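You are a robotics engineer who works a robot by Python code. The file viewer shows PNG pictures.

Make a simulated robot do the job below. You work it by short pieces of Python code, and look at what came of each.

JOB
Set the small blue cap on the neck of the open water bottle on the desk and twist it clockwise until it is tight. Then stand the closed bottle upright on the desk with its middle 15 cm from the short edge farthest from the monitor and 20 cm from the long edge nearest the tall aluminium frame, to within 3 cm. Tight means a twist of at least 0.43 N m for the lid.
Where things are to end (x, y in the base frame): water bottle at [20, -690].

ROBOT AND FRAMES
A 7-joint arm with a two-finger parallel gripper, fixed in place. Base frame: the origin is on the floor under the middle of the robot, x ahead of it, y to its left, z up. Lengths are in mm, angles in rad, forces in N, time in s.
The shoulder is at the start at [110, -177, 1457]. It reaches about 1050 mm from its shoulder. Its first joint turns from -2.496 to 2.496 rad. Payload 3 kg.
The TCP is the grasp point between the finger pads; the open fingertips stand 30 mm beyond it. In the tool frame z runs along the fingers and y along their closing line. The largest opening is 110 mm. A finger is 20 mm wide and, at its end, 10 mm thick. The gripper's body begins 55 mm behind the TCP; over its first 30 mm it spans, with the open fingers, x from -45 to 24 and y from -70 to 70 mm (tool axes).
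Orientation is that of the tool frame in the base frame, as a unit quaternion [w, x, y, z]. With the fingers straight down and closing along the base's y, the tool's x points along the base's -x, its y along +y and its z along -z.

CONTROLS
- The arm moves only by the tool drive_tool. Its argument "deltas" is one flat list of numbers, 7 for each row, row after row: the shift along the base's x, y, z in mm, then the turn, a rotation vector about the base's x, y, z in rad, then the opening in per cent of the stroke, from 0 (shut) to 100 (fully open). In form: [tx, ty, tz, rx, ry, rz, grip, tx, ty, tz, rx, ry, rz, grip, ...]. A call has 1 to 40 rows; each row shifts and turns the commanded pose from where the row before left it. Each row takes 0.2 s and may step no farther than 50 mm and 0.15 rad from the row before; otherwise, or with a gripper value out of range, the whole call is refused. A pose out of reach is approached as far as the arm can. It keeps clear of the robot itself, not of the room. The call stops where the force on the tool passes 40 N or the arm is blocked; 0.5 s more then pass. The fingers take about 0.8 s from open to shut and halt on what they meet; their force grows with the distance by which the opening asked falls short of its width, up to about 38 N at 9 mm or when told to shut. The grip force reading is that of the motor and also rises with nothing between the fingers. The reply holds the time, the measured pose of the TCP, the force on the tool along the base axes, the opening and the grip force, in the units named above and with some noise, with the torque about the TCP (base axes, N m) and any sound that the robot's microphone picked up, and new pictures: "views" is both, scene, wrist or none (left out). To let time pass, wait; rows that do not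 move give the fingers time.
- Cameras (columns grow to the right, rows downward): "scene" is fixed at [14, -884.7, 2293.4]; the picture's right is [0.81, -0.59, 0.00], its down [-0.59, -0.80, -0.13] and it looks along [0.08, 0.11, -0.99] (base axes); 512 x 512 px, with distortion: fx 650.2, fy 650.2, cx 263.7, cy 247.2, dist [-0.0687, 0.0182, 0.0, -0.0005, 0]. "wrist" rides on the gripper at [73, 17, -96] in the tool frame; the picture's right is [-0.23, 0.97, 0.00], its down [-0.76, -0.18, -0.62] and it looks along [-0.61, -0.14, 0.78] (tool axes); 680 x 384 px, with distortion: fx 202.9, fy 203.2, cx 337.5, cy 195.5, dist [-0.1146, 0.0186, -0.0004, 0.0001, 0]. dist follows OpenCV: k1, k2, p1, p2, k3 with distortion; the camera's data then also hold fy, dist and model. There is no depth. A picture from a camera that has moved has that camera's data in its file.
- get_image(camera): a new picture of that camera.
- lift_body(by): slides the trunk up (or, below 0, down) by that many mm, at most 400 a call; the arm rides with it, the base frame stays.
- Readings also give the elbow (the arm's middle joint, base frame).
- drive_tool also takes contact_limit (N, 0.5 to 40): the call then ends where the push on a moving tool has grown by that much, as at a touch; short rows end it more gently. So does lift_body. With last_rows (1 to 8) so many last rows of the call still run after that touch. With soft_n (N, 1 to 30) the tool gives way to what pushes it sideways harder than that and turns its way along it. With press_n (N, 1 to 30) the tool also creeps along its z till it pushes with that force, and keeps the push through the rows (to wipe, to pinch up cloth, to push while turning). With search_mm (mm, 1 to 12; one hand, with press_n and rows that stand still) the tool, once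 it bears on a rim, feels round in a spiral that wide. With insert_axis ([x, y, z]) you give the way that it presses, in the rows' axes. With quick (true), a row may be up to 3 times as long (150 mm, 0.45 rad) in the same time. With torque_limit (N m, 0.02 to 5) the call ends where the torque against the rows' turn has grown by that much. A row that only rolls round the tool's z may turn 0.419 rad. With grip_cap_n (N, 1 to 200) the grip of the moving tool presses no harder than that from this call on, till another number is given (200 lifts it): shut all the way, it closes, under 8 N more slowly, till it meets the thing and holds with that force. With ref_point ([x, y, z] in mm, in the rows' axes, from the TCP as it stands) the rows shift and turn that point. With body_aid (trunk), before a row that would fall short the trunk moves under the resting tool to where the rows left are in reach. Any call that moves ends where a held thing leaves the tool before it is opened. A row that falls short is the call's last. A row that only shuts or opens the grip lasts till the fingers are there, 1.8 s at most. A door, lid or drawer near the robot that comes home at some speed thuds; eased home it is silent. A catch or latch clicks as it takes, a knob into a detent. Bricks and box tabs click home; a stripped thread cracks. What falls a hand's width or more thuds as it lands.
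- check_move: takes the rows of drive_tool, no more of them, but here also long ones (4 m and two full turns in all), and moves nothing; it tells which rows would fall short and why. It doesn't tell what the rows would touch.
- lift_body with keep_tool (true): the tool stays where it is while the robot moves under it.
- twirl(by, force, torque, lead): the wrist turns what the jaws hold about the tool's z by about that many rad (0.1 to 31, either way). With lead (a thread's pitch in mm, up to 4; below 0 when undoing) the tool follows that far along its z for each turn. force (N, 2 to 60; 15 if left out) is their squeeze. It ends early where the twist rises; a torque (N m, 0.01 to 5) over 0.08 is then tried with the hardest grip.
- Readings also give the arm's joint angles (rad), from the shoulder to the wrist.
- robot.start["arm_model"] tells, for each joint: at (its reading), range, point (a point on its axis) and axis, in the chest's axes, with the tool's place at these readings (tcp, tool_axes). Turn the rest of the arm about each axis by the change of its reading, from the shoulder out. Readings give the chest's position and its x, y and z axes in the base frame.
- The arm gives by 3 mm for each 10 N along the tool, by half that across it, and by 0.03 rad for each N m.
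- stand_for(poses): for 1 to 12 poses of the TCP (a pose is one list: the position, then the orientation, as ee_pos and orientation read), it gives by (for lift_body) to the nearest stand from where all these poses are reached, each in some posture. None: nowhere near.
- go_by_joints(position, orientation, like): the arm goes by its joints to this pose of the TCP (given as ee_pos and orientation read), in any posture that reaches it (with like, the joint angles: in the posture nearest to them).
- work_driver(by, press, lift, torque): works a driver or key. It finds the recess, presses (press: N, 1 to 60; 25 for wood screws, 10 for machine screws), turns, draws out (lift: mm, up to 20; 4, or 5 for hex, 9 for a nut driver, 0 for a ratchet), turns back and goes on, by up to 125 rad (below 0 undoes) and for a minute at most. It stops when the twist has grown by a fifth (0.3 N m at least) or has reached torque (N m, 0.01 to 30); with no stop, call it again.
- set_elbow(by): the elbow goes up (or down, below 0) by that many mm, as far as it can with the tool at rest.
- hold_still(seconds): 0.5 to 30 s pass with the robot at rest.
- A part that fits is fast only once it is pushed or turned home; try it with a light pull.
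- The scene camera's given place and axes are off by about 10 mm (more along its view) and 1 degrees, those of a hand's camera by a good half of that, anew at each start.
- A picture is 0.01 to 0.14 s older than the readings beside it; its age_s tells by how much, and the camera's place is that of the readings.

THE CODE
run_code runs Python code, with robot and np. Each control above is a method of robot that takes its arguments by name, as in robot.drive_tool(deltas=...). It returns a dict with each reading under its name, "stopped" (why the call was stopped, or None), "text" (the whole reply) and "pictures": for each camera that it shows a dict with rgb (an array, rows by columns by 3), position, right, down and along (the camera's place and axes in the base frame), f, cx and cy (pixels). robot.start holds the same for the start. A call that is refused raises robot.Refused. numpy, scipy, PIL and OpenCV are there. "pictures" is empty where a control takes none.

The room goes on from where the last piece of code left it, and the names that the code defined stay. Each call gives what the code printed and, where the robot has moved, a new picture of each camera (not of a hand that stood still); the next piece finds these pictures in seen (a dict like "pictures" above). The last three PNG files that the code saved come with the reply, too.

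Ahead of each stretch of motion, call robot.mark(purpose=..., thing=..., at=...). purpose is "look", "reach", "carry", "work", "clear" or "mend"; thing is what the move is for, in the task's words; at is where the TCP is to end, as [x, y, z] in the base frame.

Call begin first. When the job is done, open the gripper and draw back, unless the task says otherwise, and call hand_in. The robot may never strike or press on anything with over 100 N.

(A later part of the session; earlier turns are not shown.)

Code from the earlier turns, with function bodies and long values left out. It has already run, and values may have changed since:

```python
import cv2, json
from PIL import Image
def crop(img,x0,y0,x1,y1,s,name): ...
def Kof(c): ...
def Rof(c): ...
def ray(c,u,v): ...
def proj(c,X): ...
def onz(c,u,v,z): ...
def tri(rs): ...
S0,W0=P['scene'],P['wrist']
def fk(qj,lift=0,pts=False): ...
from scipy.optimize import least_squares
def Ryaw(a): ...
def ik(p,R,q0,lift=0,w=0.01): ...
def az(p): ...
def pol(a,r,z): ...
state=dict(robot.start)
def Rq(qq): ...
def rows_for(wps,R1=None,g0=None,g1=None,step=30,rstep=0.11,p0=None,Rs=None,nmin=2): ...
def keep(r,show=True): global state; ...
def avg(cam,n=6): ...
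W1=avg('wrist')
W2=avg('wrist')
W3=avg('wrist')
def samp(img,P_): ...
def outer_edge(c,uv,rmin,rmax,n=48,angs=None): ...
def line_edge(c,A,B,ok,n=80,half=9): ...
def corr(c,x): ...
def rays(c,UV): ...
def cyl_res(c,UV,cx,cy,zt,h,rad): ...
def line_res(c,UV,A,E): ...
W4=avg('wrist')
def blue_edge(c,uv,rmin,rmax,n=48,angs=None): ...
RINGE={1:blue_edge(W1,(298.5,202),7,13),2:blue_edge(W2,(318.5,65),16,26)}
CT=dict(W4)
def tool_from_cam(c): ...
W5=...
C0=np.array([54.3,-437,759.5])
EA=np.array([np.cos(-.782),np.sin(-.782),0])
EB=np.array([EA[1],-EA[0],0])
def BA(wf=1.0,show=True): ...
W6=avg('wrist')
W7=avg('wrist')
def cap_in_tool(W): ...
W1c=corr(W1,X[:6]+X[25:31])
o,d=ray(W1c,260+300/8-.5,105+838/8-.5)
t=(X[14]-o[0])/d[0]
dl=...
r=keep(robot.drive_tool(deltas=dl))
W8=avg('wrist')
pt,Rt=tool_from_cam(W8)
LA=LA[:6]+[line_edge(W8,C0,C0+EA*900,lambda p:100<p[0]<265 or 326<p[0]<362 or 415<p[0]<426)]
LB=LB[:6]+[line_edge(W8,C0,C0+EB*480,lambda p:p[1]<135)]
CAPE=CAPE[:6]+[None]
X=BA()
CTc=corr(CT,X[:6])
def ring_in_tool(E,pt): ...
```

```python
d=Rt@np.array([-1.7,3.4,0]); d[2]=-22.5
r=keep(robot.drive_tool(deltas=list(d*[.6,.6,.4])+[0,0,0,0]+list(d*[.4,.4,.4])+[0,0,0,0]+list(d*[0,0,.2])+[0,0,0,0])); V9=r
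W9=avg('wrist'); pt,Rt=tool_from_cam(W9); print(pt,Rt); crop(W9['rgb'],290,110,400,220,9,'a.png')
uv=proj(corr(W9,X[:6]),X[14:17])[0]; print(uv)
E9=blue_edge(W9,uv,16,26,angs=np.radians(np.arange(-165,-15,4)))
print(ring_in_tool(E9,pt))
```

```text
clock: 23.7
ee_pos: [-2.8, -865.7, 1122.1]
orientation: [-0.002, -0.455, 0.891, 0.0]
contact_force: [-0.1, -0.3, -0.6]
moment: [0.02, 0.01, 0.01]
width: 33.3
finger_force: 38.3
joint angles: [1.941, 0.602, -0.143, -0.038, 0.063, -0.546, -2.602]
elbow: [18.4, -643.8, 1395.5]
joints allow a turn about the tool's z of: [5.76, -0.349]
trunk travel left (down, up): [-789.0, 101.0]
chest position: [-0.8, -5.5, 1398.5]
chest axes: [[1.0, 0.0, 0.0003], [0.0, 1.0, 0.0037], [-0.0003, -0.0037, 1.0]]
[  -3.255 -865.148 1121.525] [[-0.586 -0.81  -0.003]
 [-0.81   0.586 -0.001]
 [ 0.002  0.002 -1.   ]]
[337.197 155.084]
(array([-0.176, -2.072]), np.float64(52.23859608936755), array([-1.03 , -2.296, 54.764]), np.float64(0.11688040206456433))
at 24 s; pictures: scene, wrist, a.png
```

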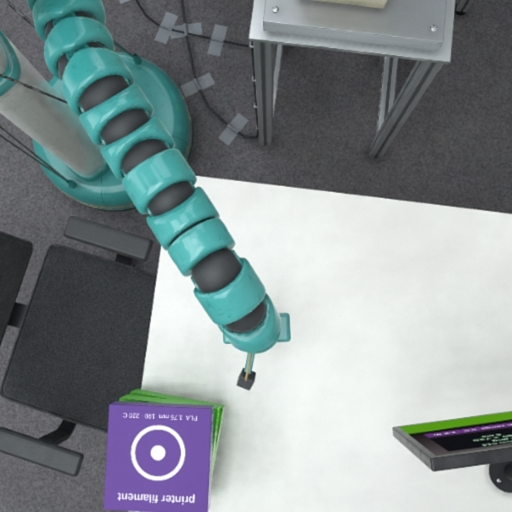

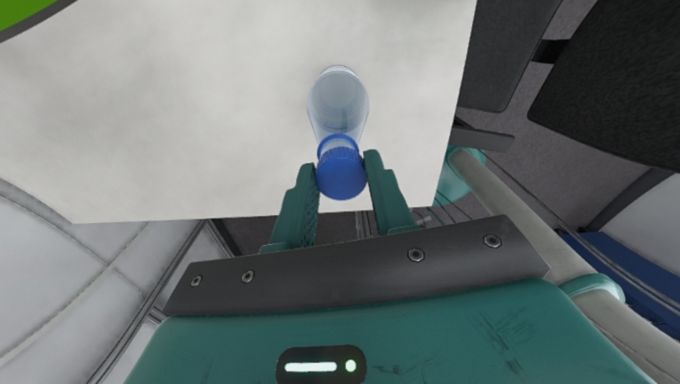

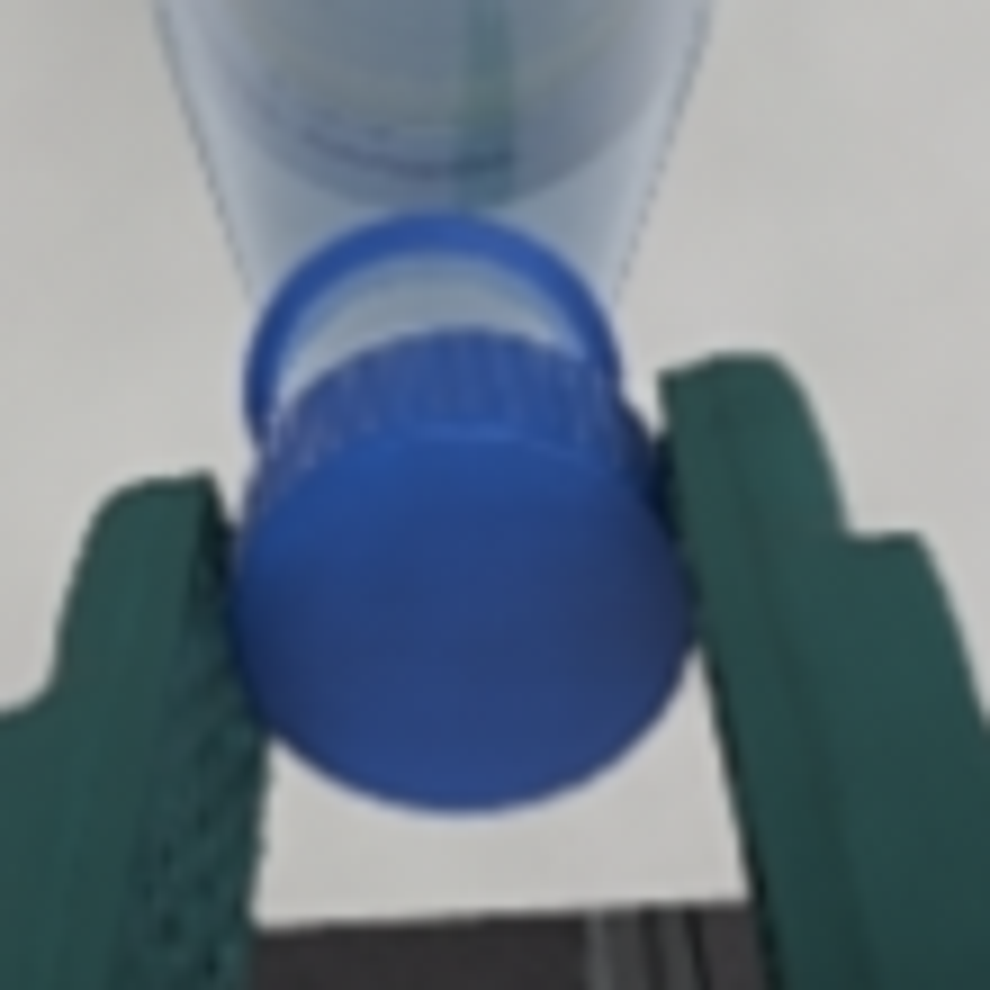

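```python
r=keep(robot.drive_tool(deltas=[0.9,-1.5,-1.5,0,0,0,0, 0,0,-2,0,0,0,0],contact_limit=3)); V10=r
def look(name='a.png',a0=-160,a1=-25):
    global pt,Rt,Wn
    Wn=avg('wrist'); pt,Rt=tool_from_cam(Wn); print('tcp',pt,'z axis',Rt[:,2]); crop(Wn['rgb'],280,55,400,215,6,name)
    uv=proj(corr(Wn,X[:6]),X[14:17])[0]
    E=blue_edge(Wn,uv,17,29,angs=np.radians(np.arange(a0,a1,4))); print('ring in tool',ring_in_tool(E,pt),'expected',Rt.T@(X[14:17]-pt))
look()
```

```text
clock: 25.3
ee_pos: [-3.1, -864.3, 1118.9]
orientation: [-0.001, -0.455, 0.89, 0.001]
contact_force: [-0.6, 0.1, 0.0]
moment: [0.0, 0.04, 0.02]
width: 33.3
finger_force: 37.9
joint angles: [1.941, 0.595, -0.143, -0.03, 0.056, -0.552, -2.602]
elbow: [15.8, -645.0, 1389.8]
joints allow a turn about the tool's z of: [5.76, -0.349]
trunk travel left (down, up): [-789.0, 101.0]
chest position: [-0.9, -5.5, 1398.4]
chest axes: [[1.0, 0.0001, 0.0004], [-0.0001, 1.0, 0.0037], [-0.0004, -0.0037, 1.0]]
tcp [  -2.696 -865.877 1118.296] z axis [-0.002 -0.    -1.   ]
ring in tool (array([-0.925, -2.002]), np.float64(49.00930330858023), array([-1.57 , -2.175, 50.833]), np.float64(0.08835255128230968)) expected [-0.398 -1.592 49.007]
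at 25 s; pictures: scene, wrist, a.png
```

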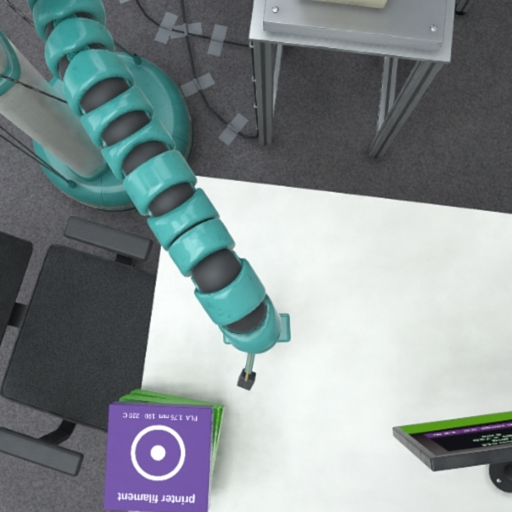

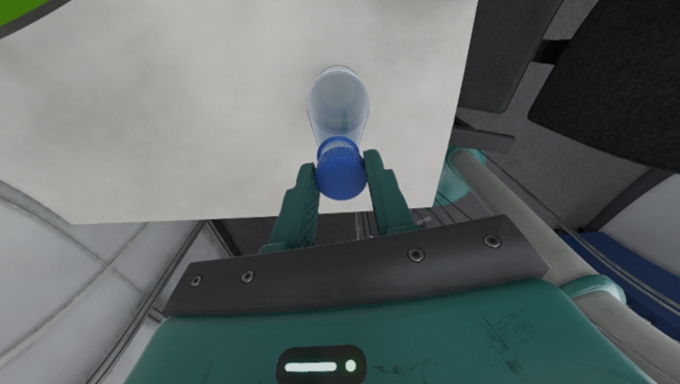

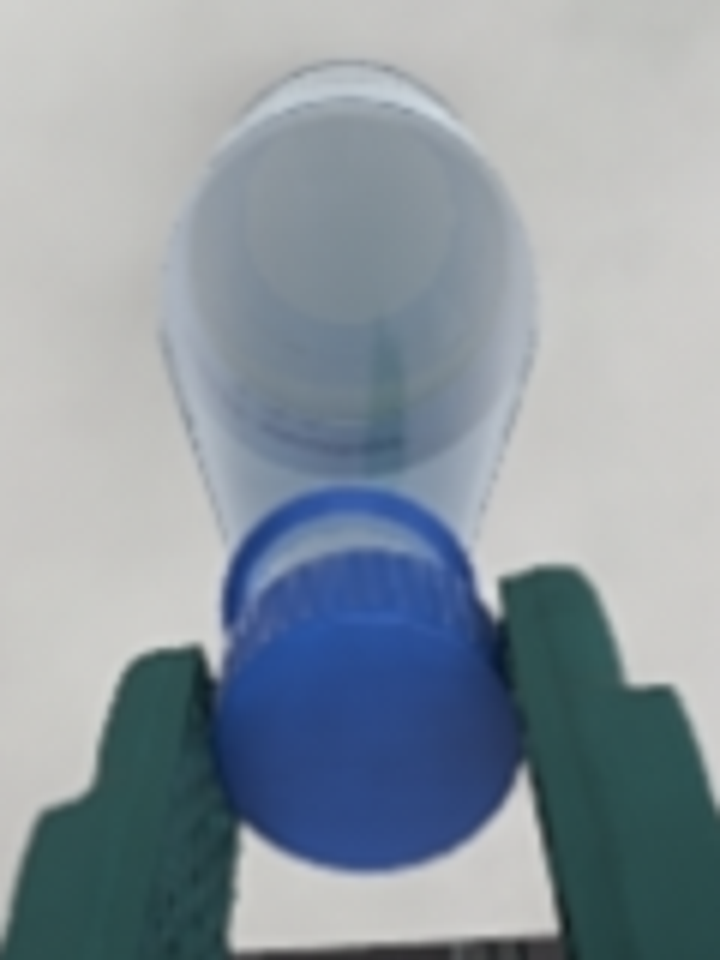

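```python
r=keep(robot.drive_tool(deltas=[1.3,-1.0,-0.5,0,0,0,0]+[0,0,-1.5,0,0,0,0]*9,contact_limit=4)); V11=r
look()
```

```text
clock: 27.2
ee_pos: [-1.1, -868.0, 1114.8]
orientation: [-0.001, -0.455, 0.89, 0.001]
contact_force: [-0.2, -0.3, 0.0]
moment: [-0.01, -0.05, 0.0]
width: 33.3
finger_force: 38.1
joint angles: [1.927, 0.579, -0.134, -0.007, 0.042, -0.567, -2.602]
elbow: [17.8, -645.8, 1379.4]
joints allow a turn about the tool's z of: [5.76, -0.349]
trunk travel left (down, up): [-791.0, 99.0]
chest position: [-0.8, -5.5, 1398.3]
chest axes: [[1.0, 0.0, 0.0004], [0.0, 1.0, 0.0037], [-0.0004, -0.0037, 1.0]]
stopped in row 7: the force on the tool changed by as much as was asked; the commanded pose now lies on the row's line, as far along as the tool got
tcp [  -2.011 -867.386 1116.344] z axis [-0.001  0.002 -1.   ]
ring in tool (array([-1.789,  0.463]), np.float64(47.057929083076715), array([-2.171,  0.375, 48.109]), np.float64(0.07107616188225123)) expected [-1.121 -0.154 47.059]
at 27 s; pictures: scene, wrist, a.png
```

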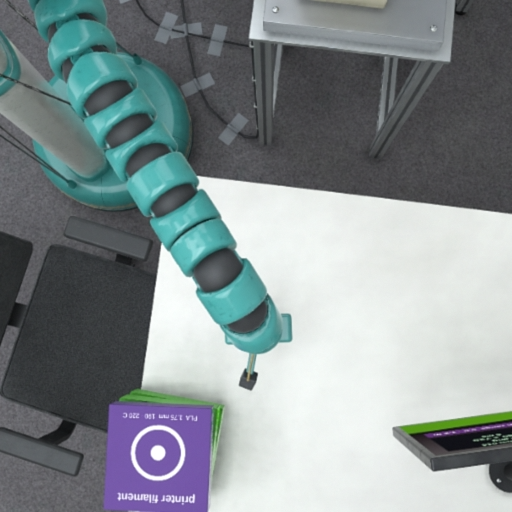

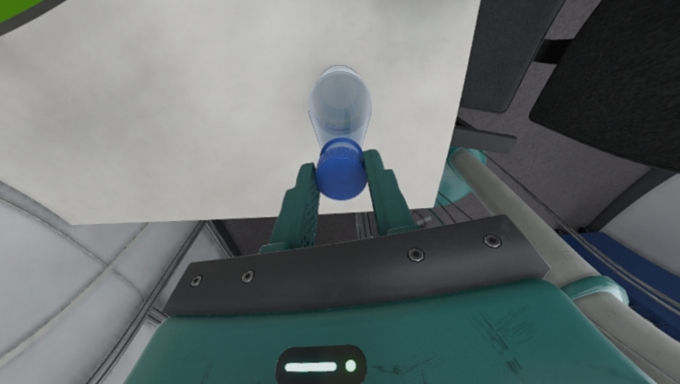

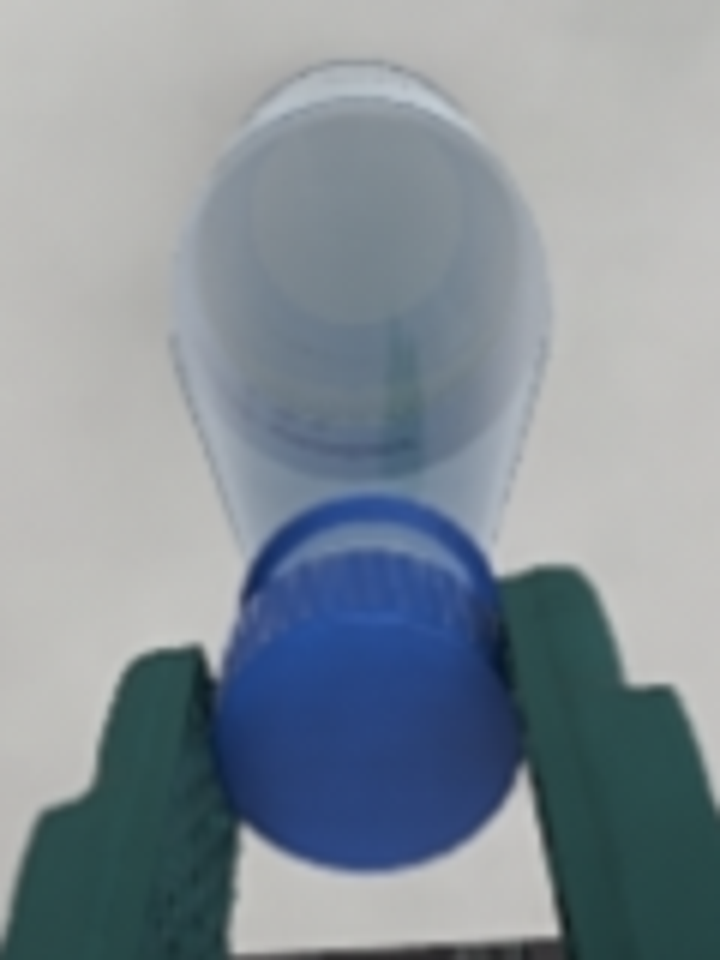

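```python
robot.mark(purpose='work',thing='small blue cap',at=[-2,-867.4,1108])
r=keep(robot.drive_tool(deltas=[0,0,0,0,0,0,0]*7,press_n=5)); V12=r
look()
```

```text
clock: 29.0
ee_pos: [-1.7, -866.5, 1106.4]
orientation: [-0.001, -0.455, 0.89, 0.001]
contact_force: [-0.5, -0.1, 6.4]
mean force: [-0.08, 0.46, 1.59]
moment: [0.06, -0.03, 0.0]
width: 33.3
finger_force: 38.0
joint angles: [1.934, 0.572, -0.14, -0.005, 0.038, -0.562, -2.601]
elbow: [16.7, -647.3, 1371.3]
joints allow a turn about the tool's z of: [5.76, -0.349]
trunk travel left (down, up): [-791.0, 99.0]
chest position: [-1.0, -4.1, 1399.8]
chest axes: [[1.0, -0.0001, 0.0004], [0.0001, 1.0, 0.0031], [-0.0004, -0.0031, 1.0]]
tcp [  -1.679 -866.596 1105.245] z axis [-0.001 -0.002 -1.   ]
ring in tool (array([-0.426,  0.117]), np.float64(35.95842918363451), array([-1.67 , -0.183, 39.2  ]), np.float64(0.15174949734945498)) expected [-0.406 -0.279 35.958]
at 29 s; pictures: scene, wrist, a.png
```

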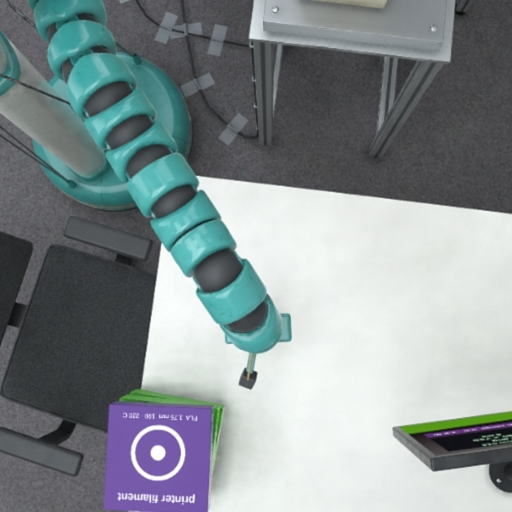

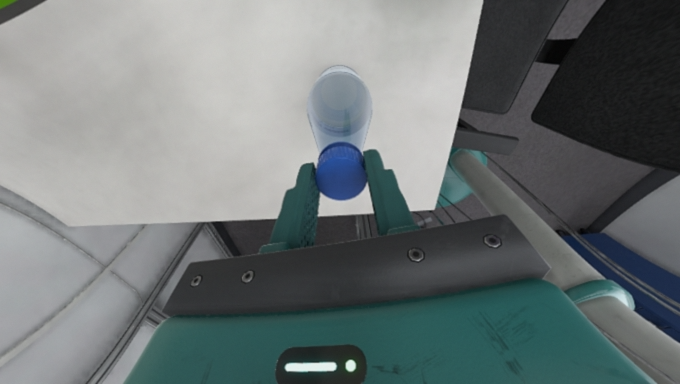

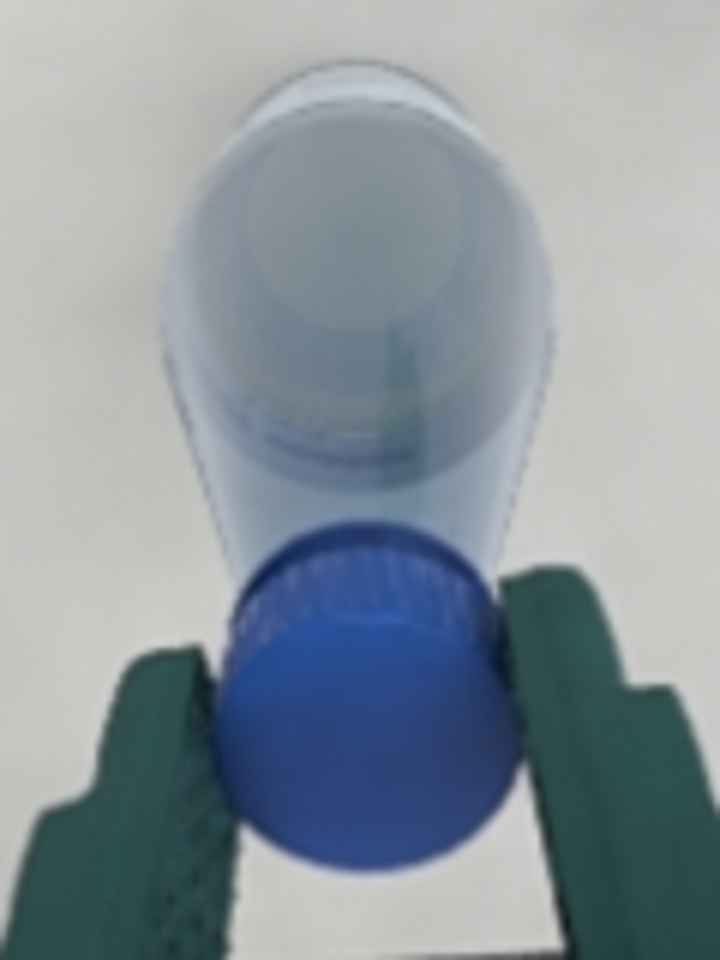

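```python
W12=Wn
rp=Rt@np.array([-1.0,-0.1,0]); rp[2]=0
dl=[0,0,0,0,0,-0.07,0]+[0,0,0,0,0,-0.14,0]*19
print(robot.check_move(deltas=dl+[0,0,0,0,0,-0.14,0]*19)['text'])
r=keep(robot.drive_tool(deltas=dl,press_n=10,torque_limit=0.3,ref_point=[float(v) for v in rp])); V13=r
look(); W13=Wn
```

```text
every row is in reach
clock: 34.0
ee_pos: [0.0, -866.4, 1104.7]
orientation: [-0.001, 0.777, 0.629, 0.0]
contact_force: [-0.8, -0.4, 10.7]
moment: [0.0, 0.04, 0.01]
width: 33.3
finger_force: 38.0
joint angles: [1.511, 0.564, 0.15, 0.009, -0.035, -0.572, -0.031]
elbow: [50.3, -647.2, 1363.8]
joints allow a turn about the tool's z of: [2.967, -3.142]
trunk travel left (down, up): [-791.0, 99.0]
chest position: [-1.0, -3.8, 1399.7]
chest axes: [[1.0, -0.0003, 0.0003], [0.0003, 1.0, 0.0029], [-0.0003, -0.0029, 1.0]]
tcp [  -1.866 -866.866 1104.096] z axis [ 0.001 -0.    -1.   ]
ring in tool (array([-0.706, -0.137]), np.float64(34.809076983209934), array([-1.519, -0.321, 36.884]), np.float64(0.08845451790605852)) expected [ 0.494  0.493 34.809]
at 34 s; pictures: scene, wrist, a.png
```

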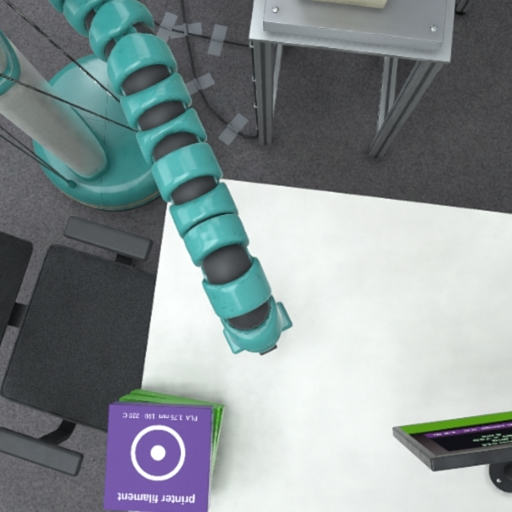

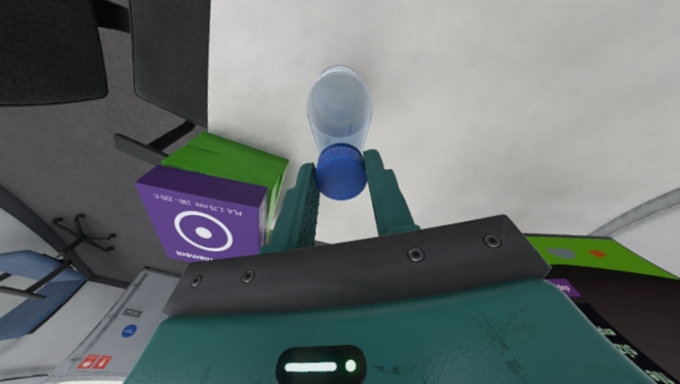

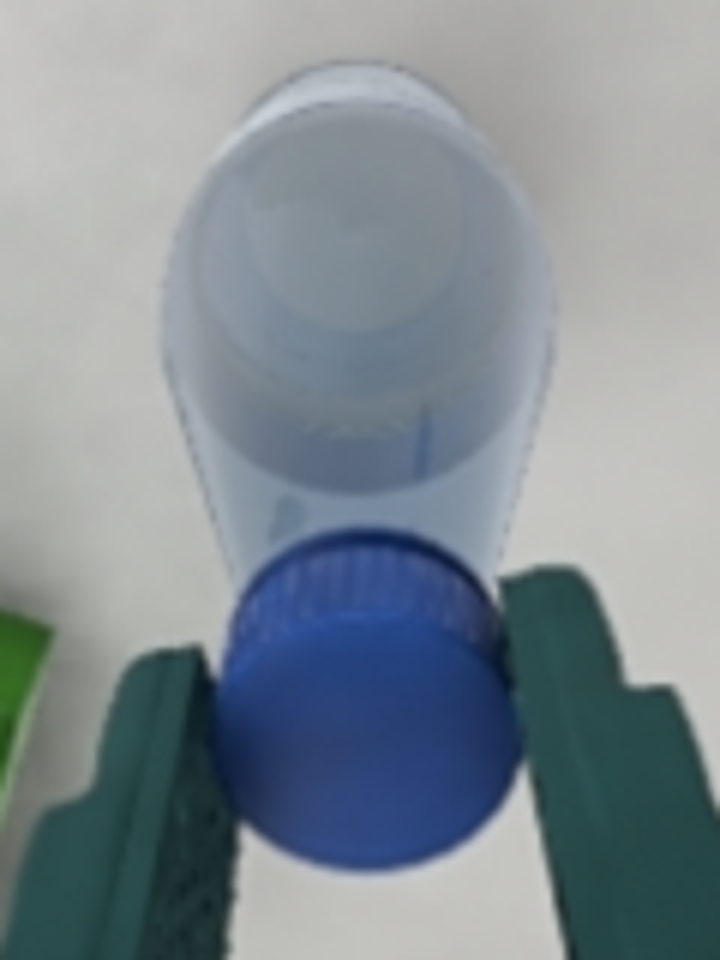

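```python
rp=Rt@np.array([-1.0,-0.1,0]); rp[2]=0
dl=[0,0,0,0,0,-0.1,0]*28
r=keep(robot.drive_tool(deltas=dl,press_n=20,torque_limit=0.25,ref_point=[float(v) for v in rp])); V14=r
look(); W14=Wn
```

```text
clock: 38.7
ee_pos: [2.0, -869.3, 1103.2]
orientation: [0.001, 0.978, -0.207, 0.0]
contact_force: [-0.3, 1.3, 1.7]
moment: [0.03, -0.02, 0.02]
width: 33.3
finger_force: 37.4
joint angles: [1.52, 0.56, 0.141, 0.014, -0.03, -0.574, 1.754]
elbow: [53.6, -651.9, 1363.2]
joints allow a turn about the tool's z of: [1.222, -4.887]
trunk travel left (down, up): [-791.0, 99.0]
chest position: [0.1, -5.9, 1398.9]
chest axes: [[1.0, -0.0002, 0.0001], [0.0002, 1.0, 0.0038], [-0.0001, -0.0038, 1.0]]
stopped in row 19: the torque grew by the amount asked; the commanded pose is now the measured one
tcp [   0.156 -869.468 1102.116] z axis [-0.001 -0.004 -1.   ]
ring in tool (array([-0.442, -0.082]), np.float64(32.829315280330775), array([-1.479, -0.345, 35.492]), np.float64(0.16034862864745195)) expected [-2.504 -2.271 32.82 ]
at 39 s; pictures: scene, wrist, a.png
```

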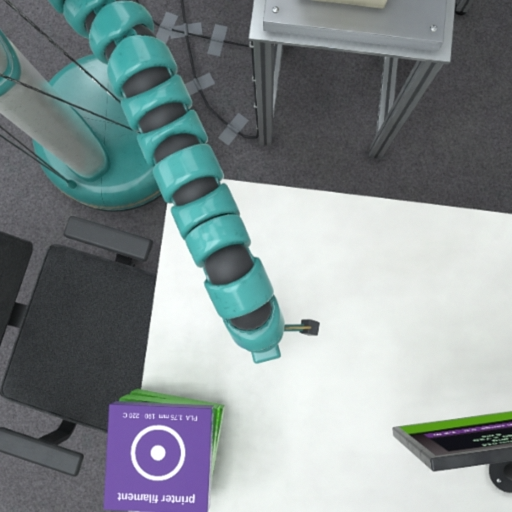

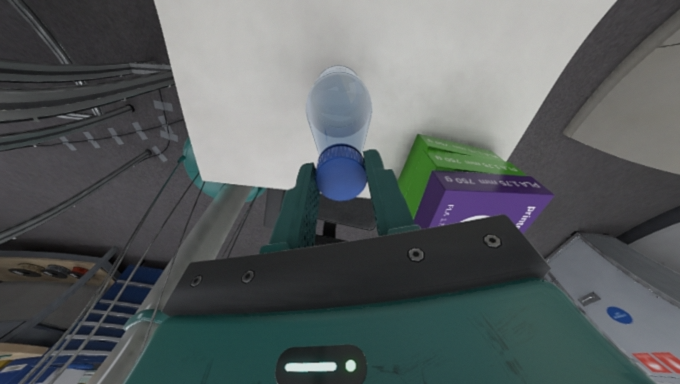

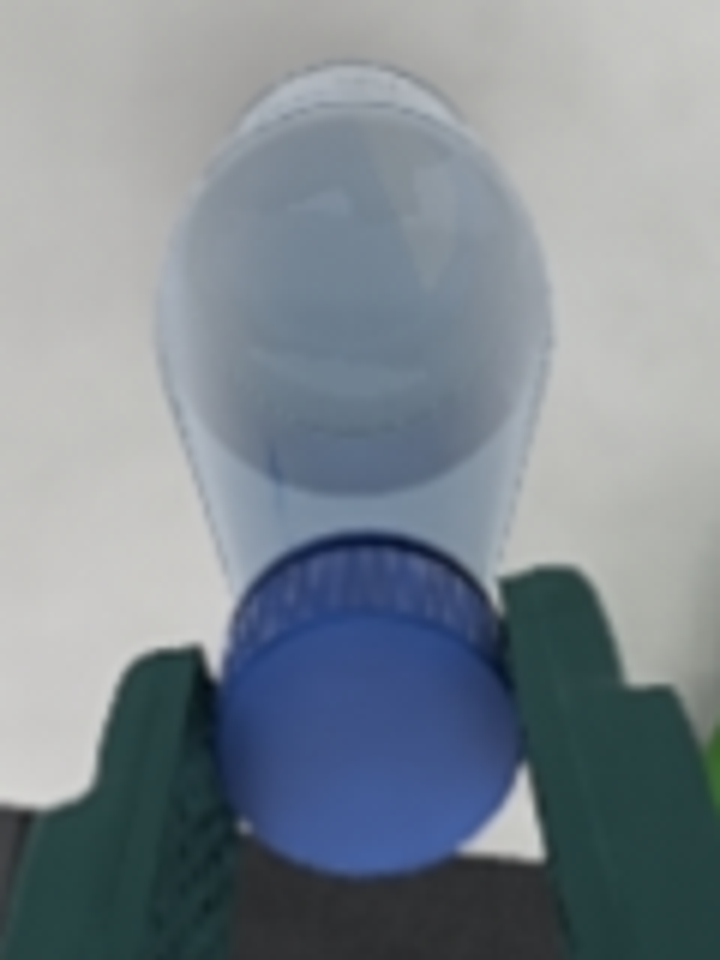

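```python
dl=[0,0,0,0,0,0,0]*5+[0,0,0,0,0,-0.025,0]*8
r=keep(robot.drive_tool(deltas=dl,press_n=27,torque_limit=0.58)); V15=r
look(); W15=Wn
```

```text
clock: 42.9
ee_pos: [1.9, -866.5, 1102.1]
orientation: [0.006, 0.956, -0.294, 0.003]
contact_force: [0.2, 1.0, 25.9]
moment: [0.22, 0.0, 0.43]
width: 33.3
finger_force: 37.6
joint angles: [1.525, 0.559, 0.136, 0.012, -0.024, -0.571, 1.937]
elbow: [49.8, -648.7, 1359.8]
joints allow a turn about the tool's z of: [1.047, -5.061]
trunk travel left (down, up): [-791.0, 99.0]
chest position: [-0.7, -2.2, 1399.1]
chest axes: [[1.0, -0.0001, 0.0002], [0.0001, 1.0, 0.0009], [-0.0002, -0.0009, 1.0]]
tcp [   0.521 -867.851 1103.7  ] z axis [ 0.001 -0.012 -1.   ]
ring in tool (array([-0.972, -0.253]), np.float64(34.41339174981226), array([-1.199, -0.307, 34.996]), np.float64(0.06519514549364315)) expected [-2.492 -0.432 34.393]
at 43 s; pictures: scene, wrist, a.png
```

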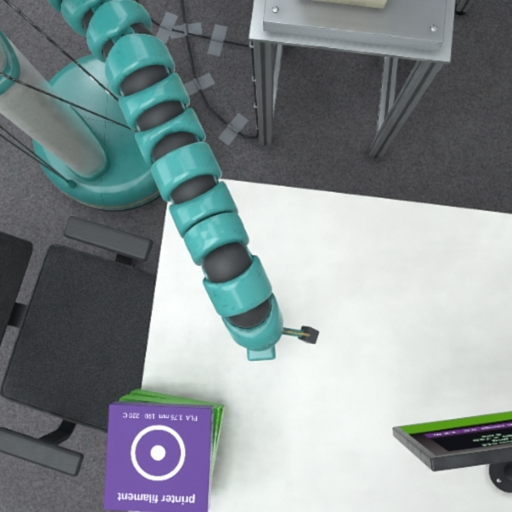

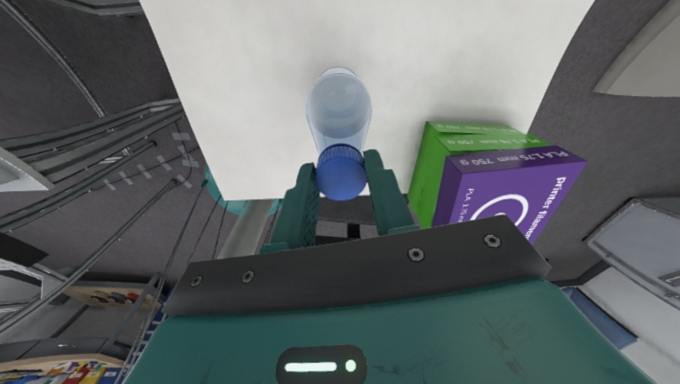

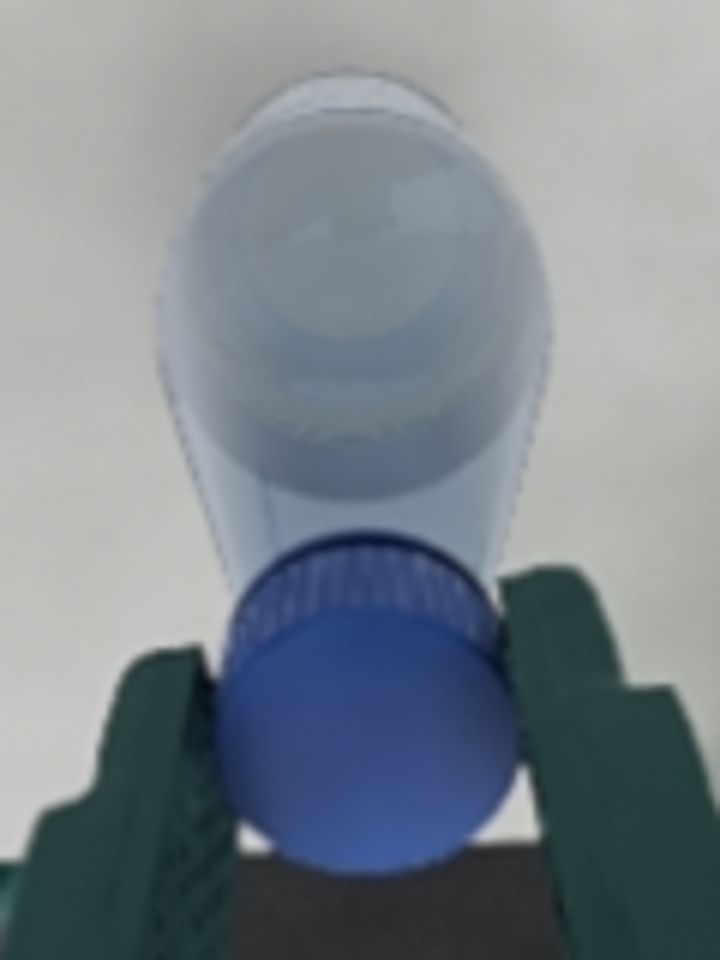

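```python
dl=[0,0,0,0,0,-0.025,0]*5
r=keep(robot.drive_tool(deltas=dl,press_n=29,torque_limit=0.22)); V16=r
look(); W16=Wn
```

```text
clock: 44.4
ee_pos: [1.5, -866.5, 1102.1]
orientation: [0.006, 0.934, -0.356, 0.001]
contact_force: [-1.4, 0.2, 27.1]
moment: [0.13, -0.23, 0.36]
width: 33.3
finger_force: 36.8
joint angles: [1.522, 0.559, 0.138, 0.014, -0.028, -0.571, 2.07]
elbow: [53.8, -651.2, 1360.8]
joints allow a turn about the tool's z of: [0.873, -5.236]
trunk travel left (down, up): [-791.0, 99.0]
chest position: [-0.9, -2.2, 1399.1]
chest axes: [[1.0, 0.0, 0.0003], [0.0, 1.0, 0.0009], [-0.0003, -0.0009, 1.0]]
tcp [   0.097 -867.95  1102.391] z axis [-0.001 -0.01  -1.   ]
ring in tool (array([-0.461, -0.131]), np.float64(33.10439927261086), array([-1.364, -0.347, 35.425]), np.float64(0.1326033490092831)) expected [-2.192 -0.457 33.088]
at 44 s; pictures: scene, wrist, a.png
```

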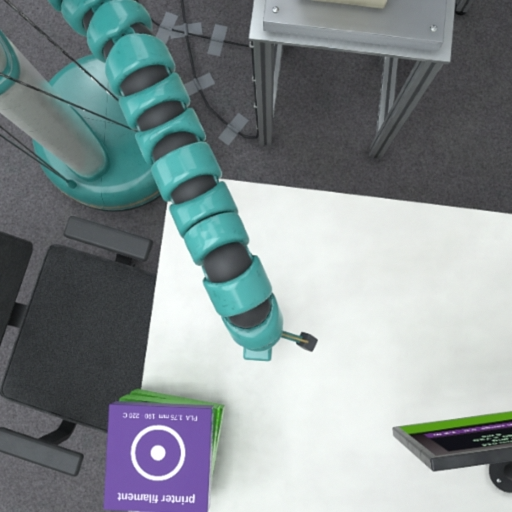

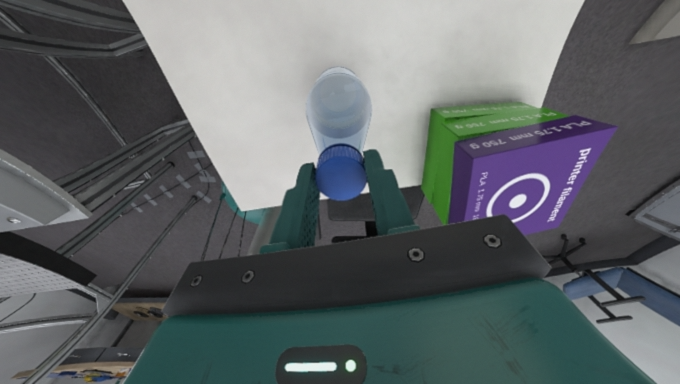

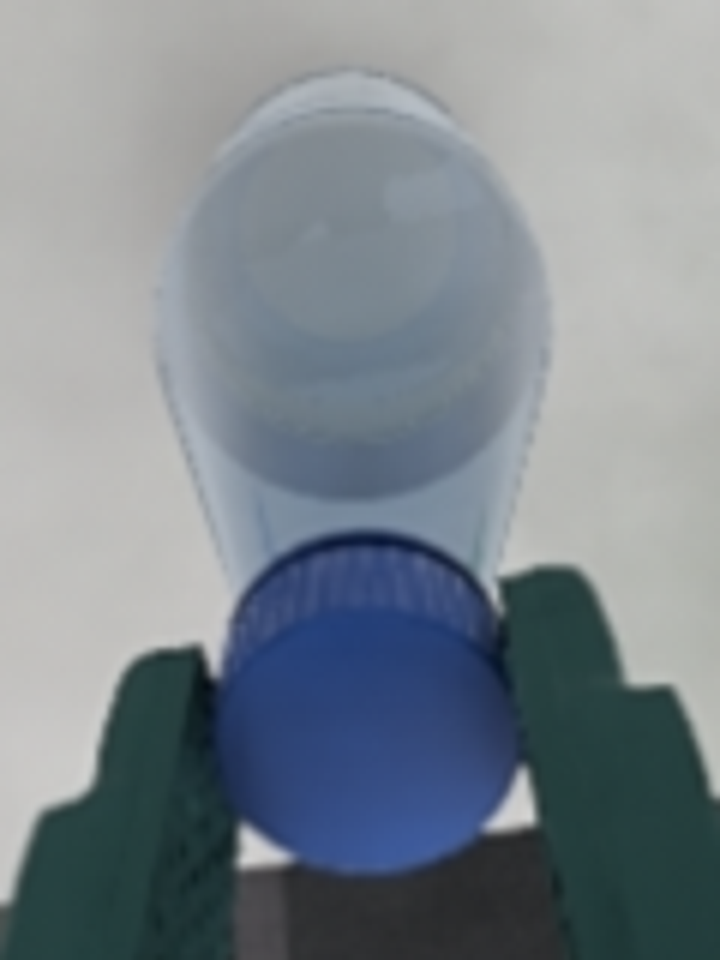

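```python
def unwrap(W,cx,cy,rad,z0,z1,a0=-np.pi,a1=np.pi,na=720,nz=50):
    a=np.linspace(a0,a1,na); z=np.linspace(z0,z1,nz); A,Z=np.meshgrid(a,z)
    Pn=np.c_[cx+rad*np.cos(A).ravel(),cy+rad*np.sin(A).ravel(),Z.ravel()]
    uv=proj(CTc,Pn).reshape(nz,na,2); return np.dstack([samp(np.asarray(W['rgb'],float)[...,k],uv) for k in range(3)])
from scipy.ndimage import gaussian_filter
rows=[];prof=[]
for W in (W12,W13,W14,W15,W16):
    U=unwrap(W,-1.1,-0.2,17.7,15,36,-1.2,1.2,960,100); g=U.mean(2); g=g-gaussian_filter(g,(0,25)); rows.append(np.clip(128+g*14,0,255)); prof.append(g[25:65].mean(0))
Image.fromarray(np.vstack(rows).astype(np.uint8)).save('a.png')
a=np.linspace(-1.2,1.2,960); win=np.hanning(960)
for p in prof:
    Ns=np.arange(20,140); F=np.array([(p*win*np.exp(-1j*n*a)).sum() for n in Ns]); i=np.argmax(abs(F)); print(Ns[i],abs(F[i]).round(),np.angle(F[i]).round(2))
ims=[]
for W in (W14,W15,W16):
    g=np.asarray(W['rgb'],float)[55:215,295:385]; g=cv2.resize(g,None,fx=6,fy=6,interpolation=cv2.INTER_CUBIC); g=128+(g-gaussian_filter(g,(20,20,0)))*7; ims.append(np.clip(g,0,255))
Image.fromarray(np.hstack(ims).astype(np.uint8)).save('b.png')
```

```text
39 457.0 -3.06
40 542.0 -2.04
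39 607.0 -2.49
37 515.0 -2.65
37 426.0 -2.73
at 44 s; pictures: a.png, b.png
```

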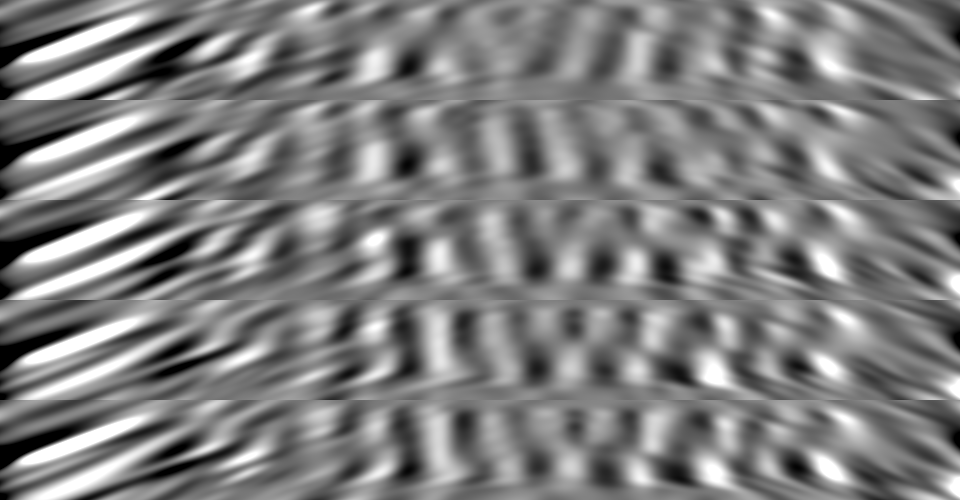

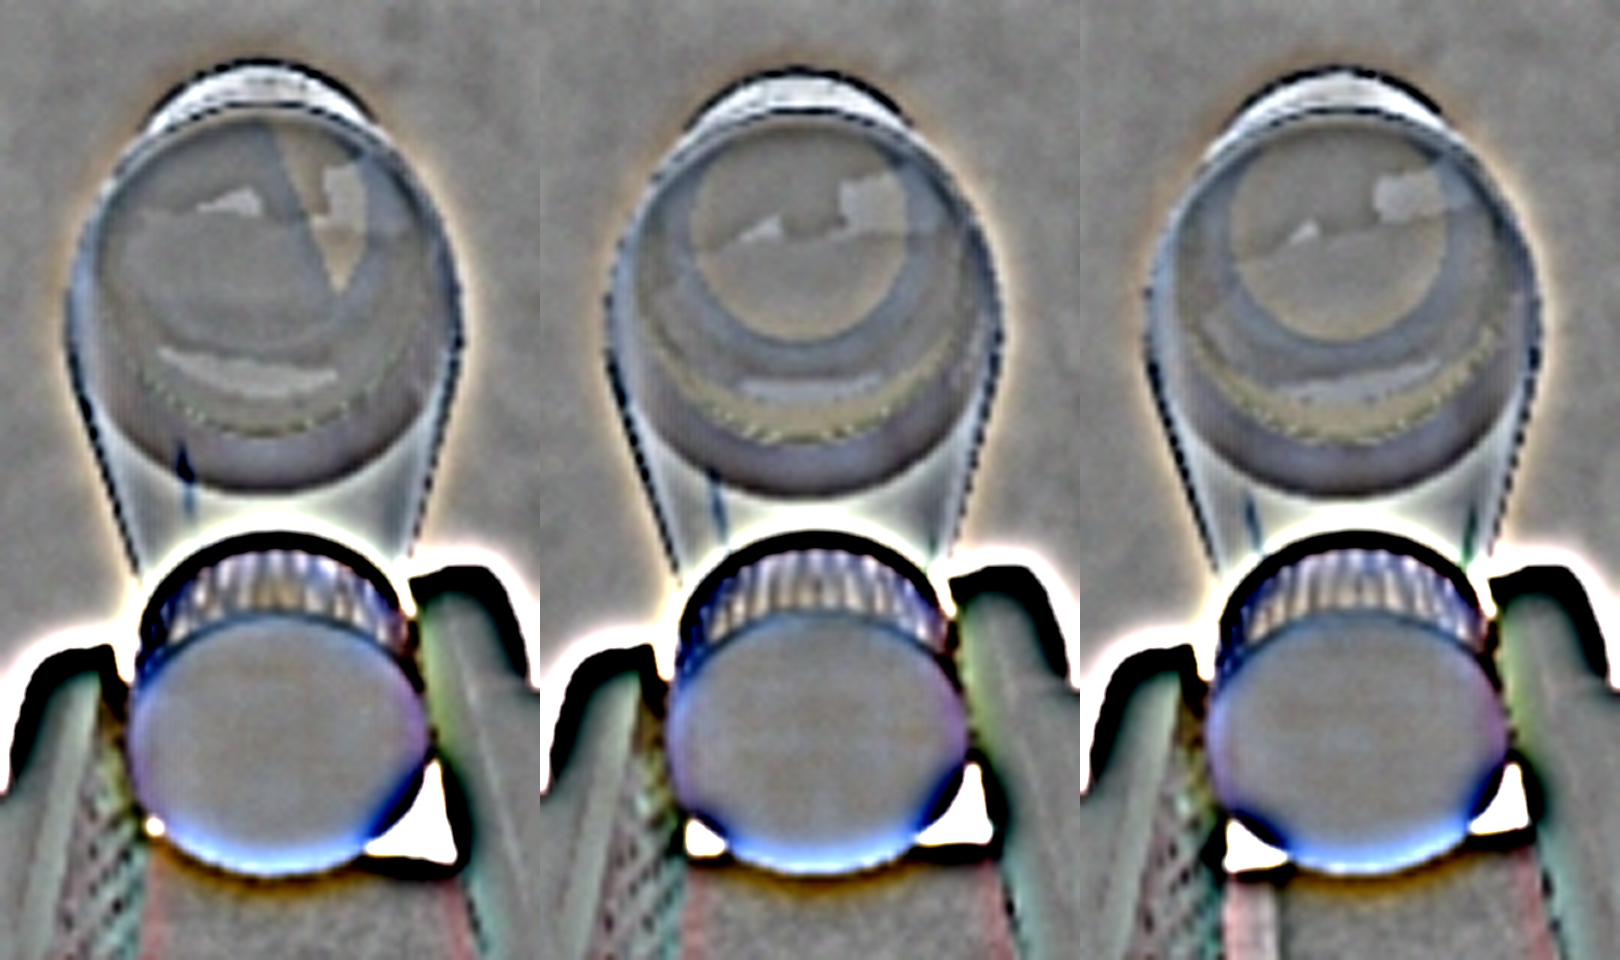

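```python
def meas(n=3):
    F=[];M=[]
    for _ in range(n):
        r=keep(robot.hold_still(seconds=0.5),False); F.append(r.get('mean force',r['contact_force'])); M.append(r['moment'])
    print('F',np.array(F).tolist(),'M',np.array(M).tolist()); return np.mean(F,0),np.mean(M,0)
F,M=meas(2); print(state['text'])
```

```text
F [[-0.42, 0.21, 27.41], [-0.39, -0.31, 27.43]] M [[0.12, -0.2, 0.33], [0.11, -0.23, 0.33]]
clock: 45.4
ee_pos: [1.5, -866.5, 1102.1]
orientation: [0.006, 0.934, -0.357, 0.001]
contact_force: [-0.3, 0.2, 26.5]
mean force: [-0.39, -0.31, 27.43]
moment: [0.11, -0.23, 0.33]
width: 33.3
finger_force: 38.3
joint angles: [1.522, 0.559, 0.14, 0.014, -0.028, -0.571, 2.072]
elbow: [53.8, -651.2, 1360.8]
trunk travel left (down, up): [-791.0, 99.0]
chest position: [-0.8, -2.2, 1399.1]
chest axes: [[1.0, 0.0, 0.0003], [0.0, 1.0, 0.0009], [-0.0003, -0.0009, 1.0]]
at 45 s; pictures: scene, wrist
```

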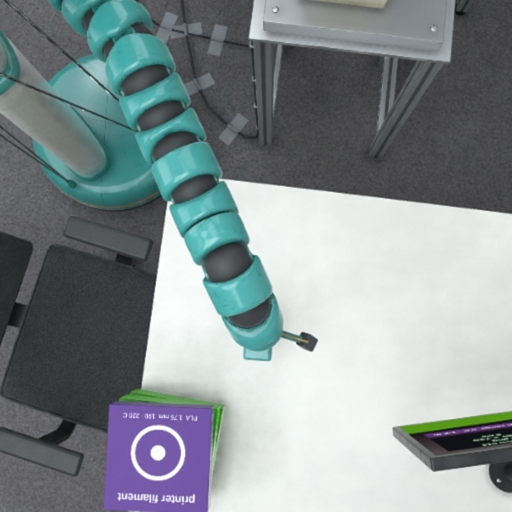

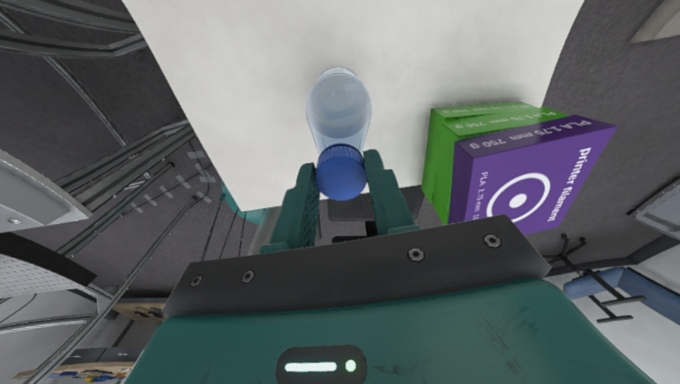

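```python
r=keep(robot.drive_tool(deltas=[0,0,-0.9,0,0,0,0]*3+[0,0,0,0,0,0,0]*2)); V17=r
```

```text
clock: 46.5
ee_pos: [1.5, -866.4, 1102.0]
orientation: [0.007, 0.933, -0.359, 0.001]
contact_force: [0.4, -0.1, 34.0]
mean force: [-0.12, -0.27, 33.71]
moment: [0.13, -0.25, 0.29]
width: 33.3
finger_force: 37.9
joint angles: [1.529, 0.559, 0.133, 0.014, -0.028, -0.571, 2.075]
elbow: [51.2, -648.7, 1359.8]
joints allow a turn about the tool's z of: [0.873, -5.236]
trunk travel left (down, up): [-791.0, 99.0]
chest position: [-0.4, -0.6, 1398.6]
chest axes: [[1.0, 0.0, 0.0002], [0.0, 1.0, 0.0003], [-0.0002, -0.0003, 1.0]]
at 47 s; pictures: scene, wrist
```

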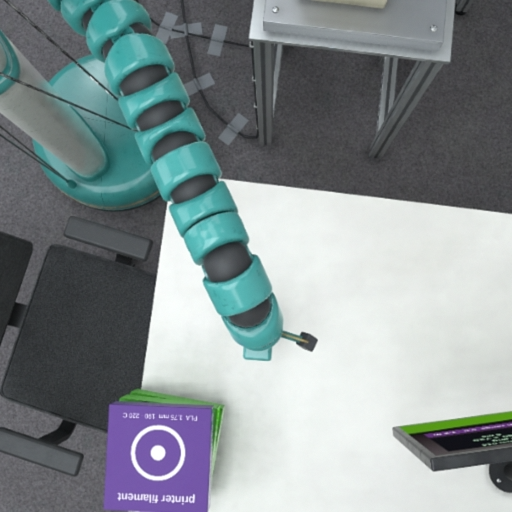

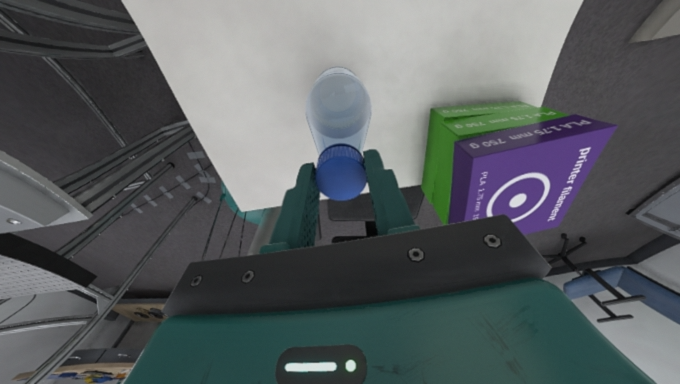

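```python
r=keep(robot.drive_tool(deltas=[0,0,-0.6,0,0,-0.02,0]*2+[0,0,0,0,0,-0.04,0]*4,torque_limit=0.3)); V18=r
look(); W18=Wn
```

```text
clock: 48.4
ee_pos: [3.3, -870.9, 1103.2]
orientation: [0.002, 0.919, -0.395, 0.0]
contact_force: [0.8, 0.4, 3.5]
moment: [0.09, -0.03, -0.07]
width: 33.3
finger_force: 37.5
joint angles: [1.552, 0.562, 0.119, 0.012, -0.028, -0.572, 2.162]
elbow: [49.1, -649.0, 1363.1]
joints allow a turn about the tool's z of: [0.698, -5.236]
trunk travel left (down, up): [-791.0, 99.0]
chest position: [-0.4, -4.5, 1397.7]
chest axes: [[1.0, 0.0, 0.0002], [0.0, 1.0, 0.0036], [-0.0002, -0.0036, 1.0]]
stopped in row 4: the torque grew by the amount asked; the commanded pose is now the measured one
tcp [  -0.16  -870.689 1104.082] z axis [-0.004 -0.004 -1.   ]
ring in tool (array([-1.19 , -0.307]), np.float64(34.795076297957394), array([-1.247, -0.322, 34.944]), np.float64(0.09042775257625472)) expected [-3.812 -2.282 34.781]
at 48 s; pictures: scene, wrist, a.png
```

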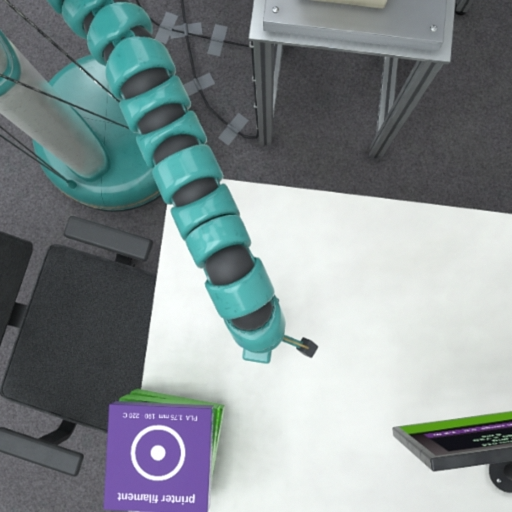

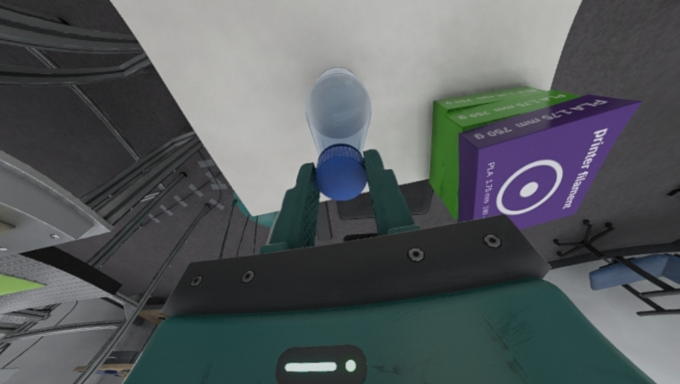

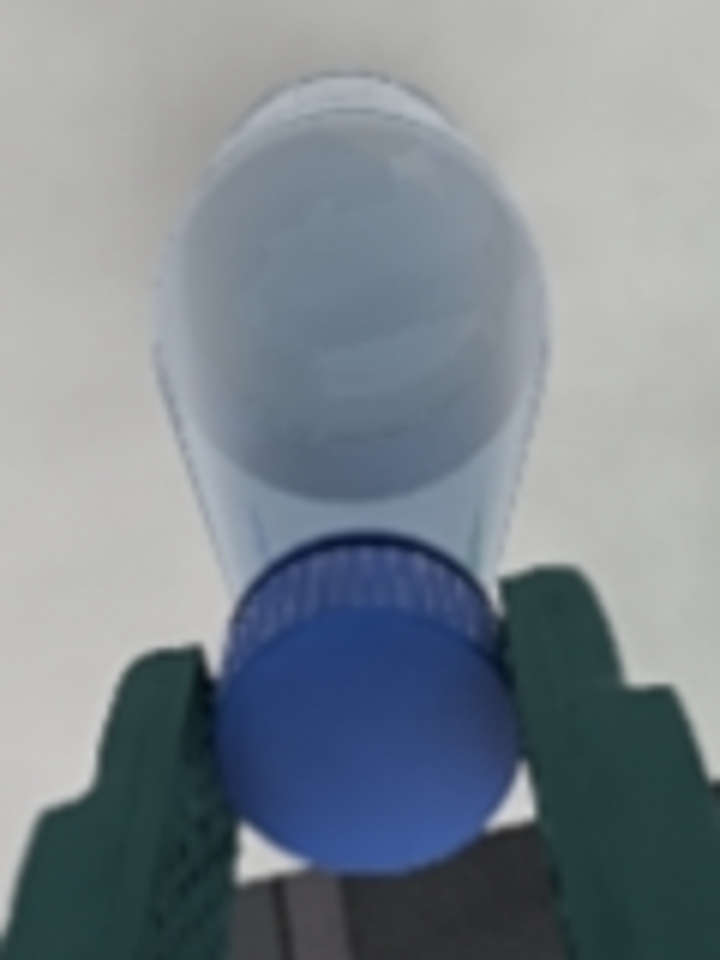

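```python
print(robot.stand_for(poses=[[20,-690,1103]+list(state['orientation'])])['text'])
pc=np.array([1.0,-870.5,1103.5])
for L in (95,):
  for wps in ([[7,-810,1103.5-12],[15,-735,1103.5-45],[20,-691,1103.5-L+15]],[[7,-810,1103.5-22],[14,-745,1103.5-55],[20,-691,1103.5-L+12]],[[20,-691,1103.5-L+15]]):
    dl=rows_for(wps,None,0,step=22,p0=pc)
    print(len(dl)//7,robot.check_move(deltas=dl+[0,0,-6,0,0,0,0]*3)['text'])
```

```text
by: None
14 would fall short: row 8, 9, 10, 11, 12, 13 (row 8: joint 3, 6 at its end (1 is at the shoulder); short by 21.0 mm and 0.0 rad; the last pose is in reach with the trunk moved by 50.0 mm; with body_aid the robot looks for a place from which the rows are in reach)
14 would fall short: row 8, 9, 10, 11, 12, 13 (row 8: joint 2, 3 at its end (1 is at the shoulder); short by 20.0 mm and 0.0 rad; the last pose is in reach with the trunk moved by 50.0 mm; with body_aid the robot looks for a place from which the rows are in reach)
14 would fall short: row 8, 9, 10, 11, 12, 13 (row 8: joint 3, 6 at its end (1 is at the shoulder); short by 8.0 mm and 0.0 rad; the last pose is in reach with the trunk moved by 50.0 mm; with body_aid the robot looks for a place from which the rows are in reach)
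at 48 s; pictures: scene, wrist
```

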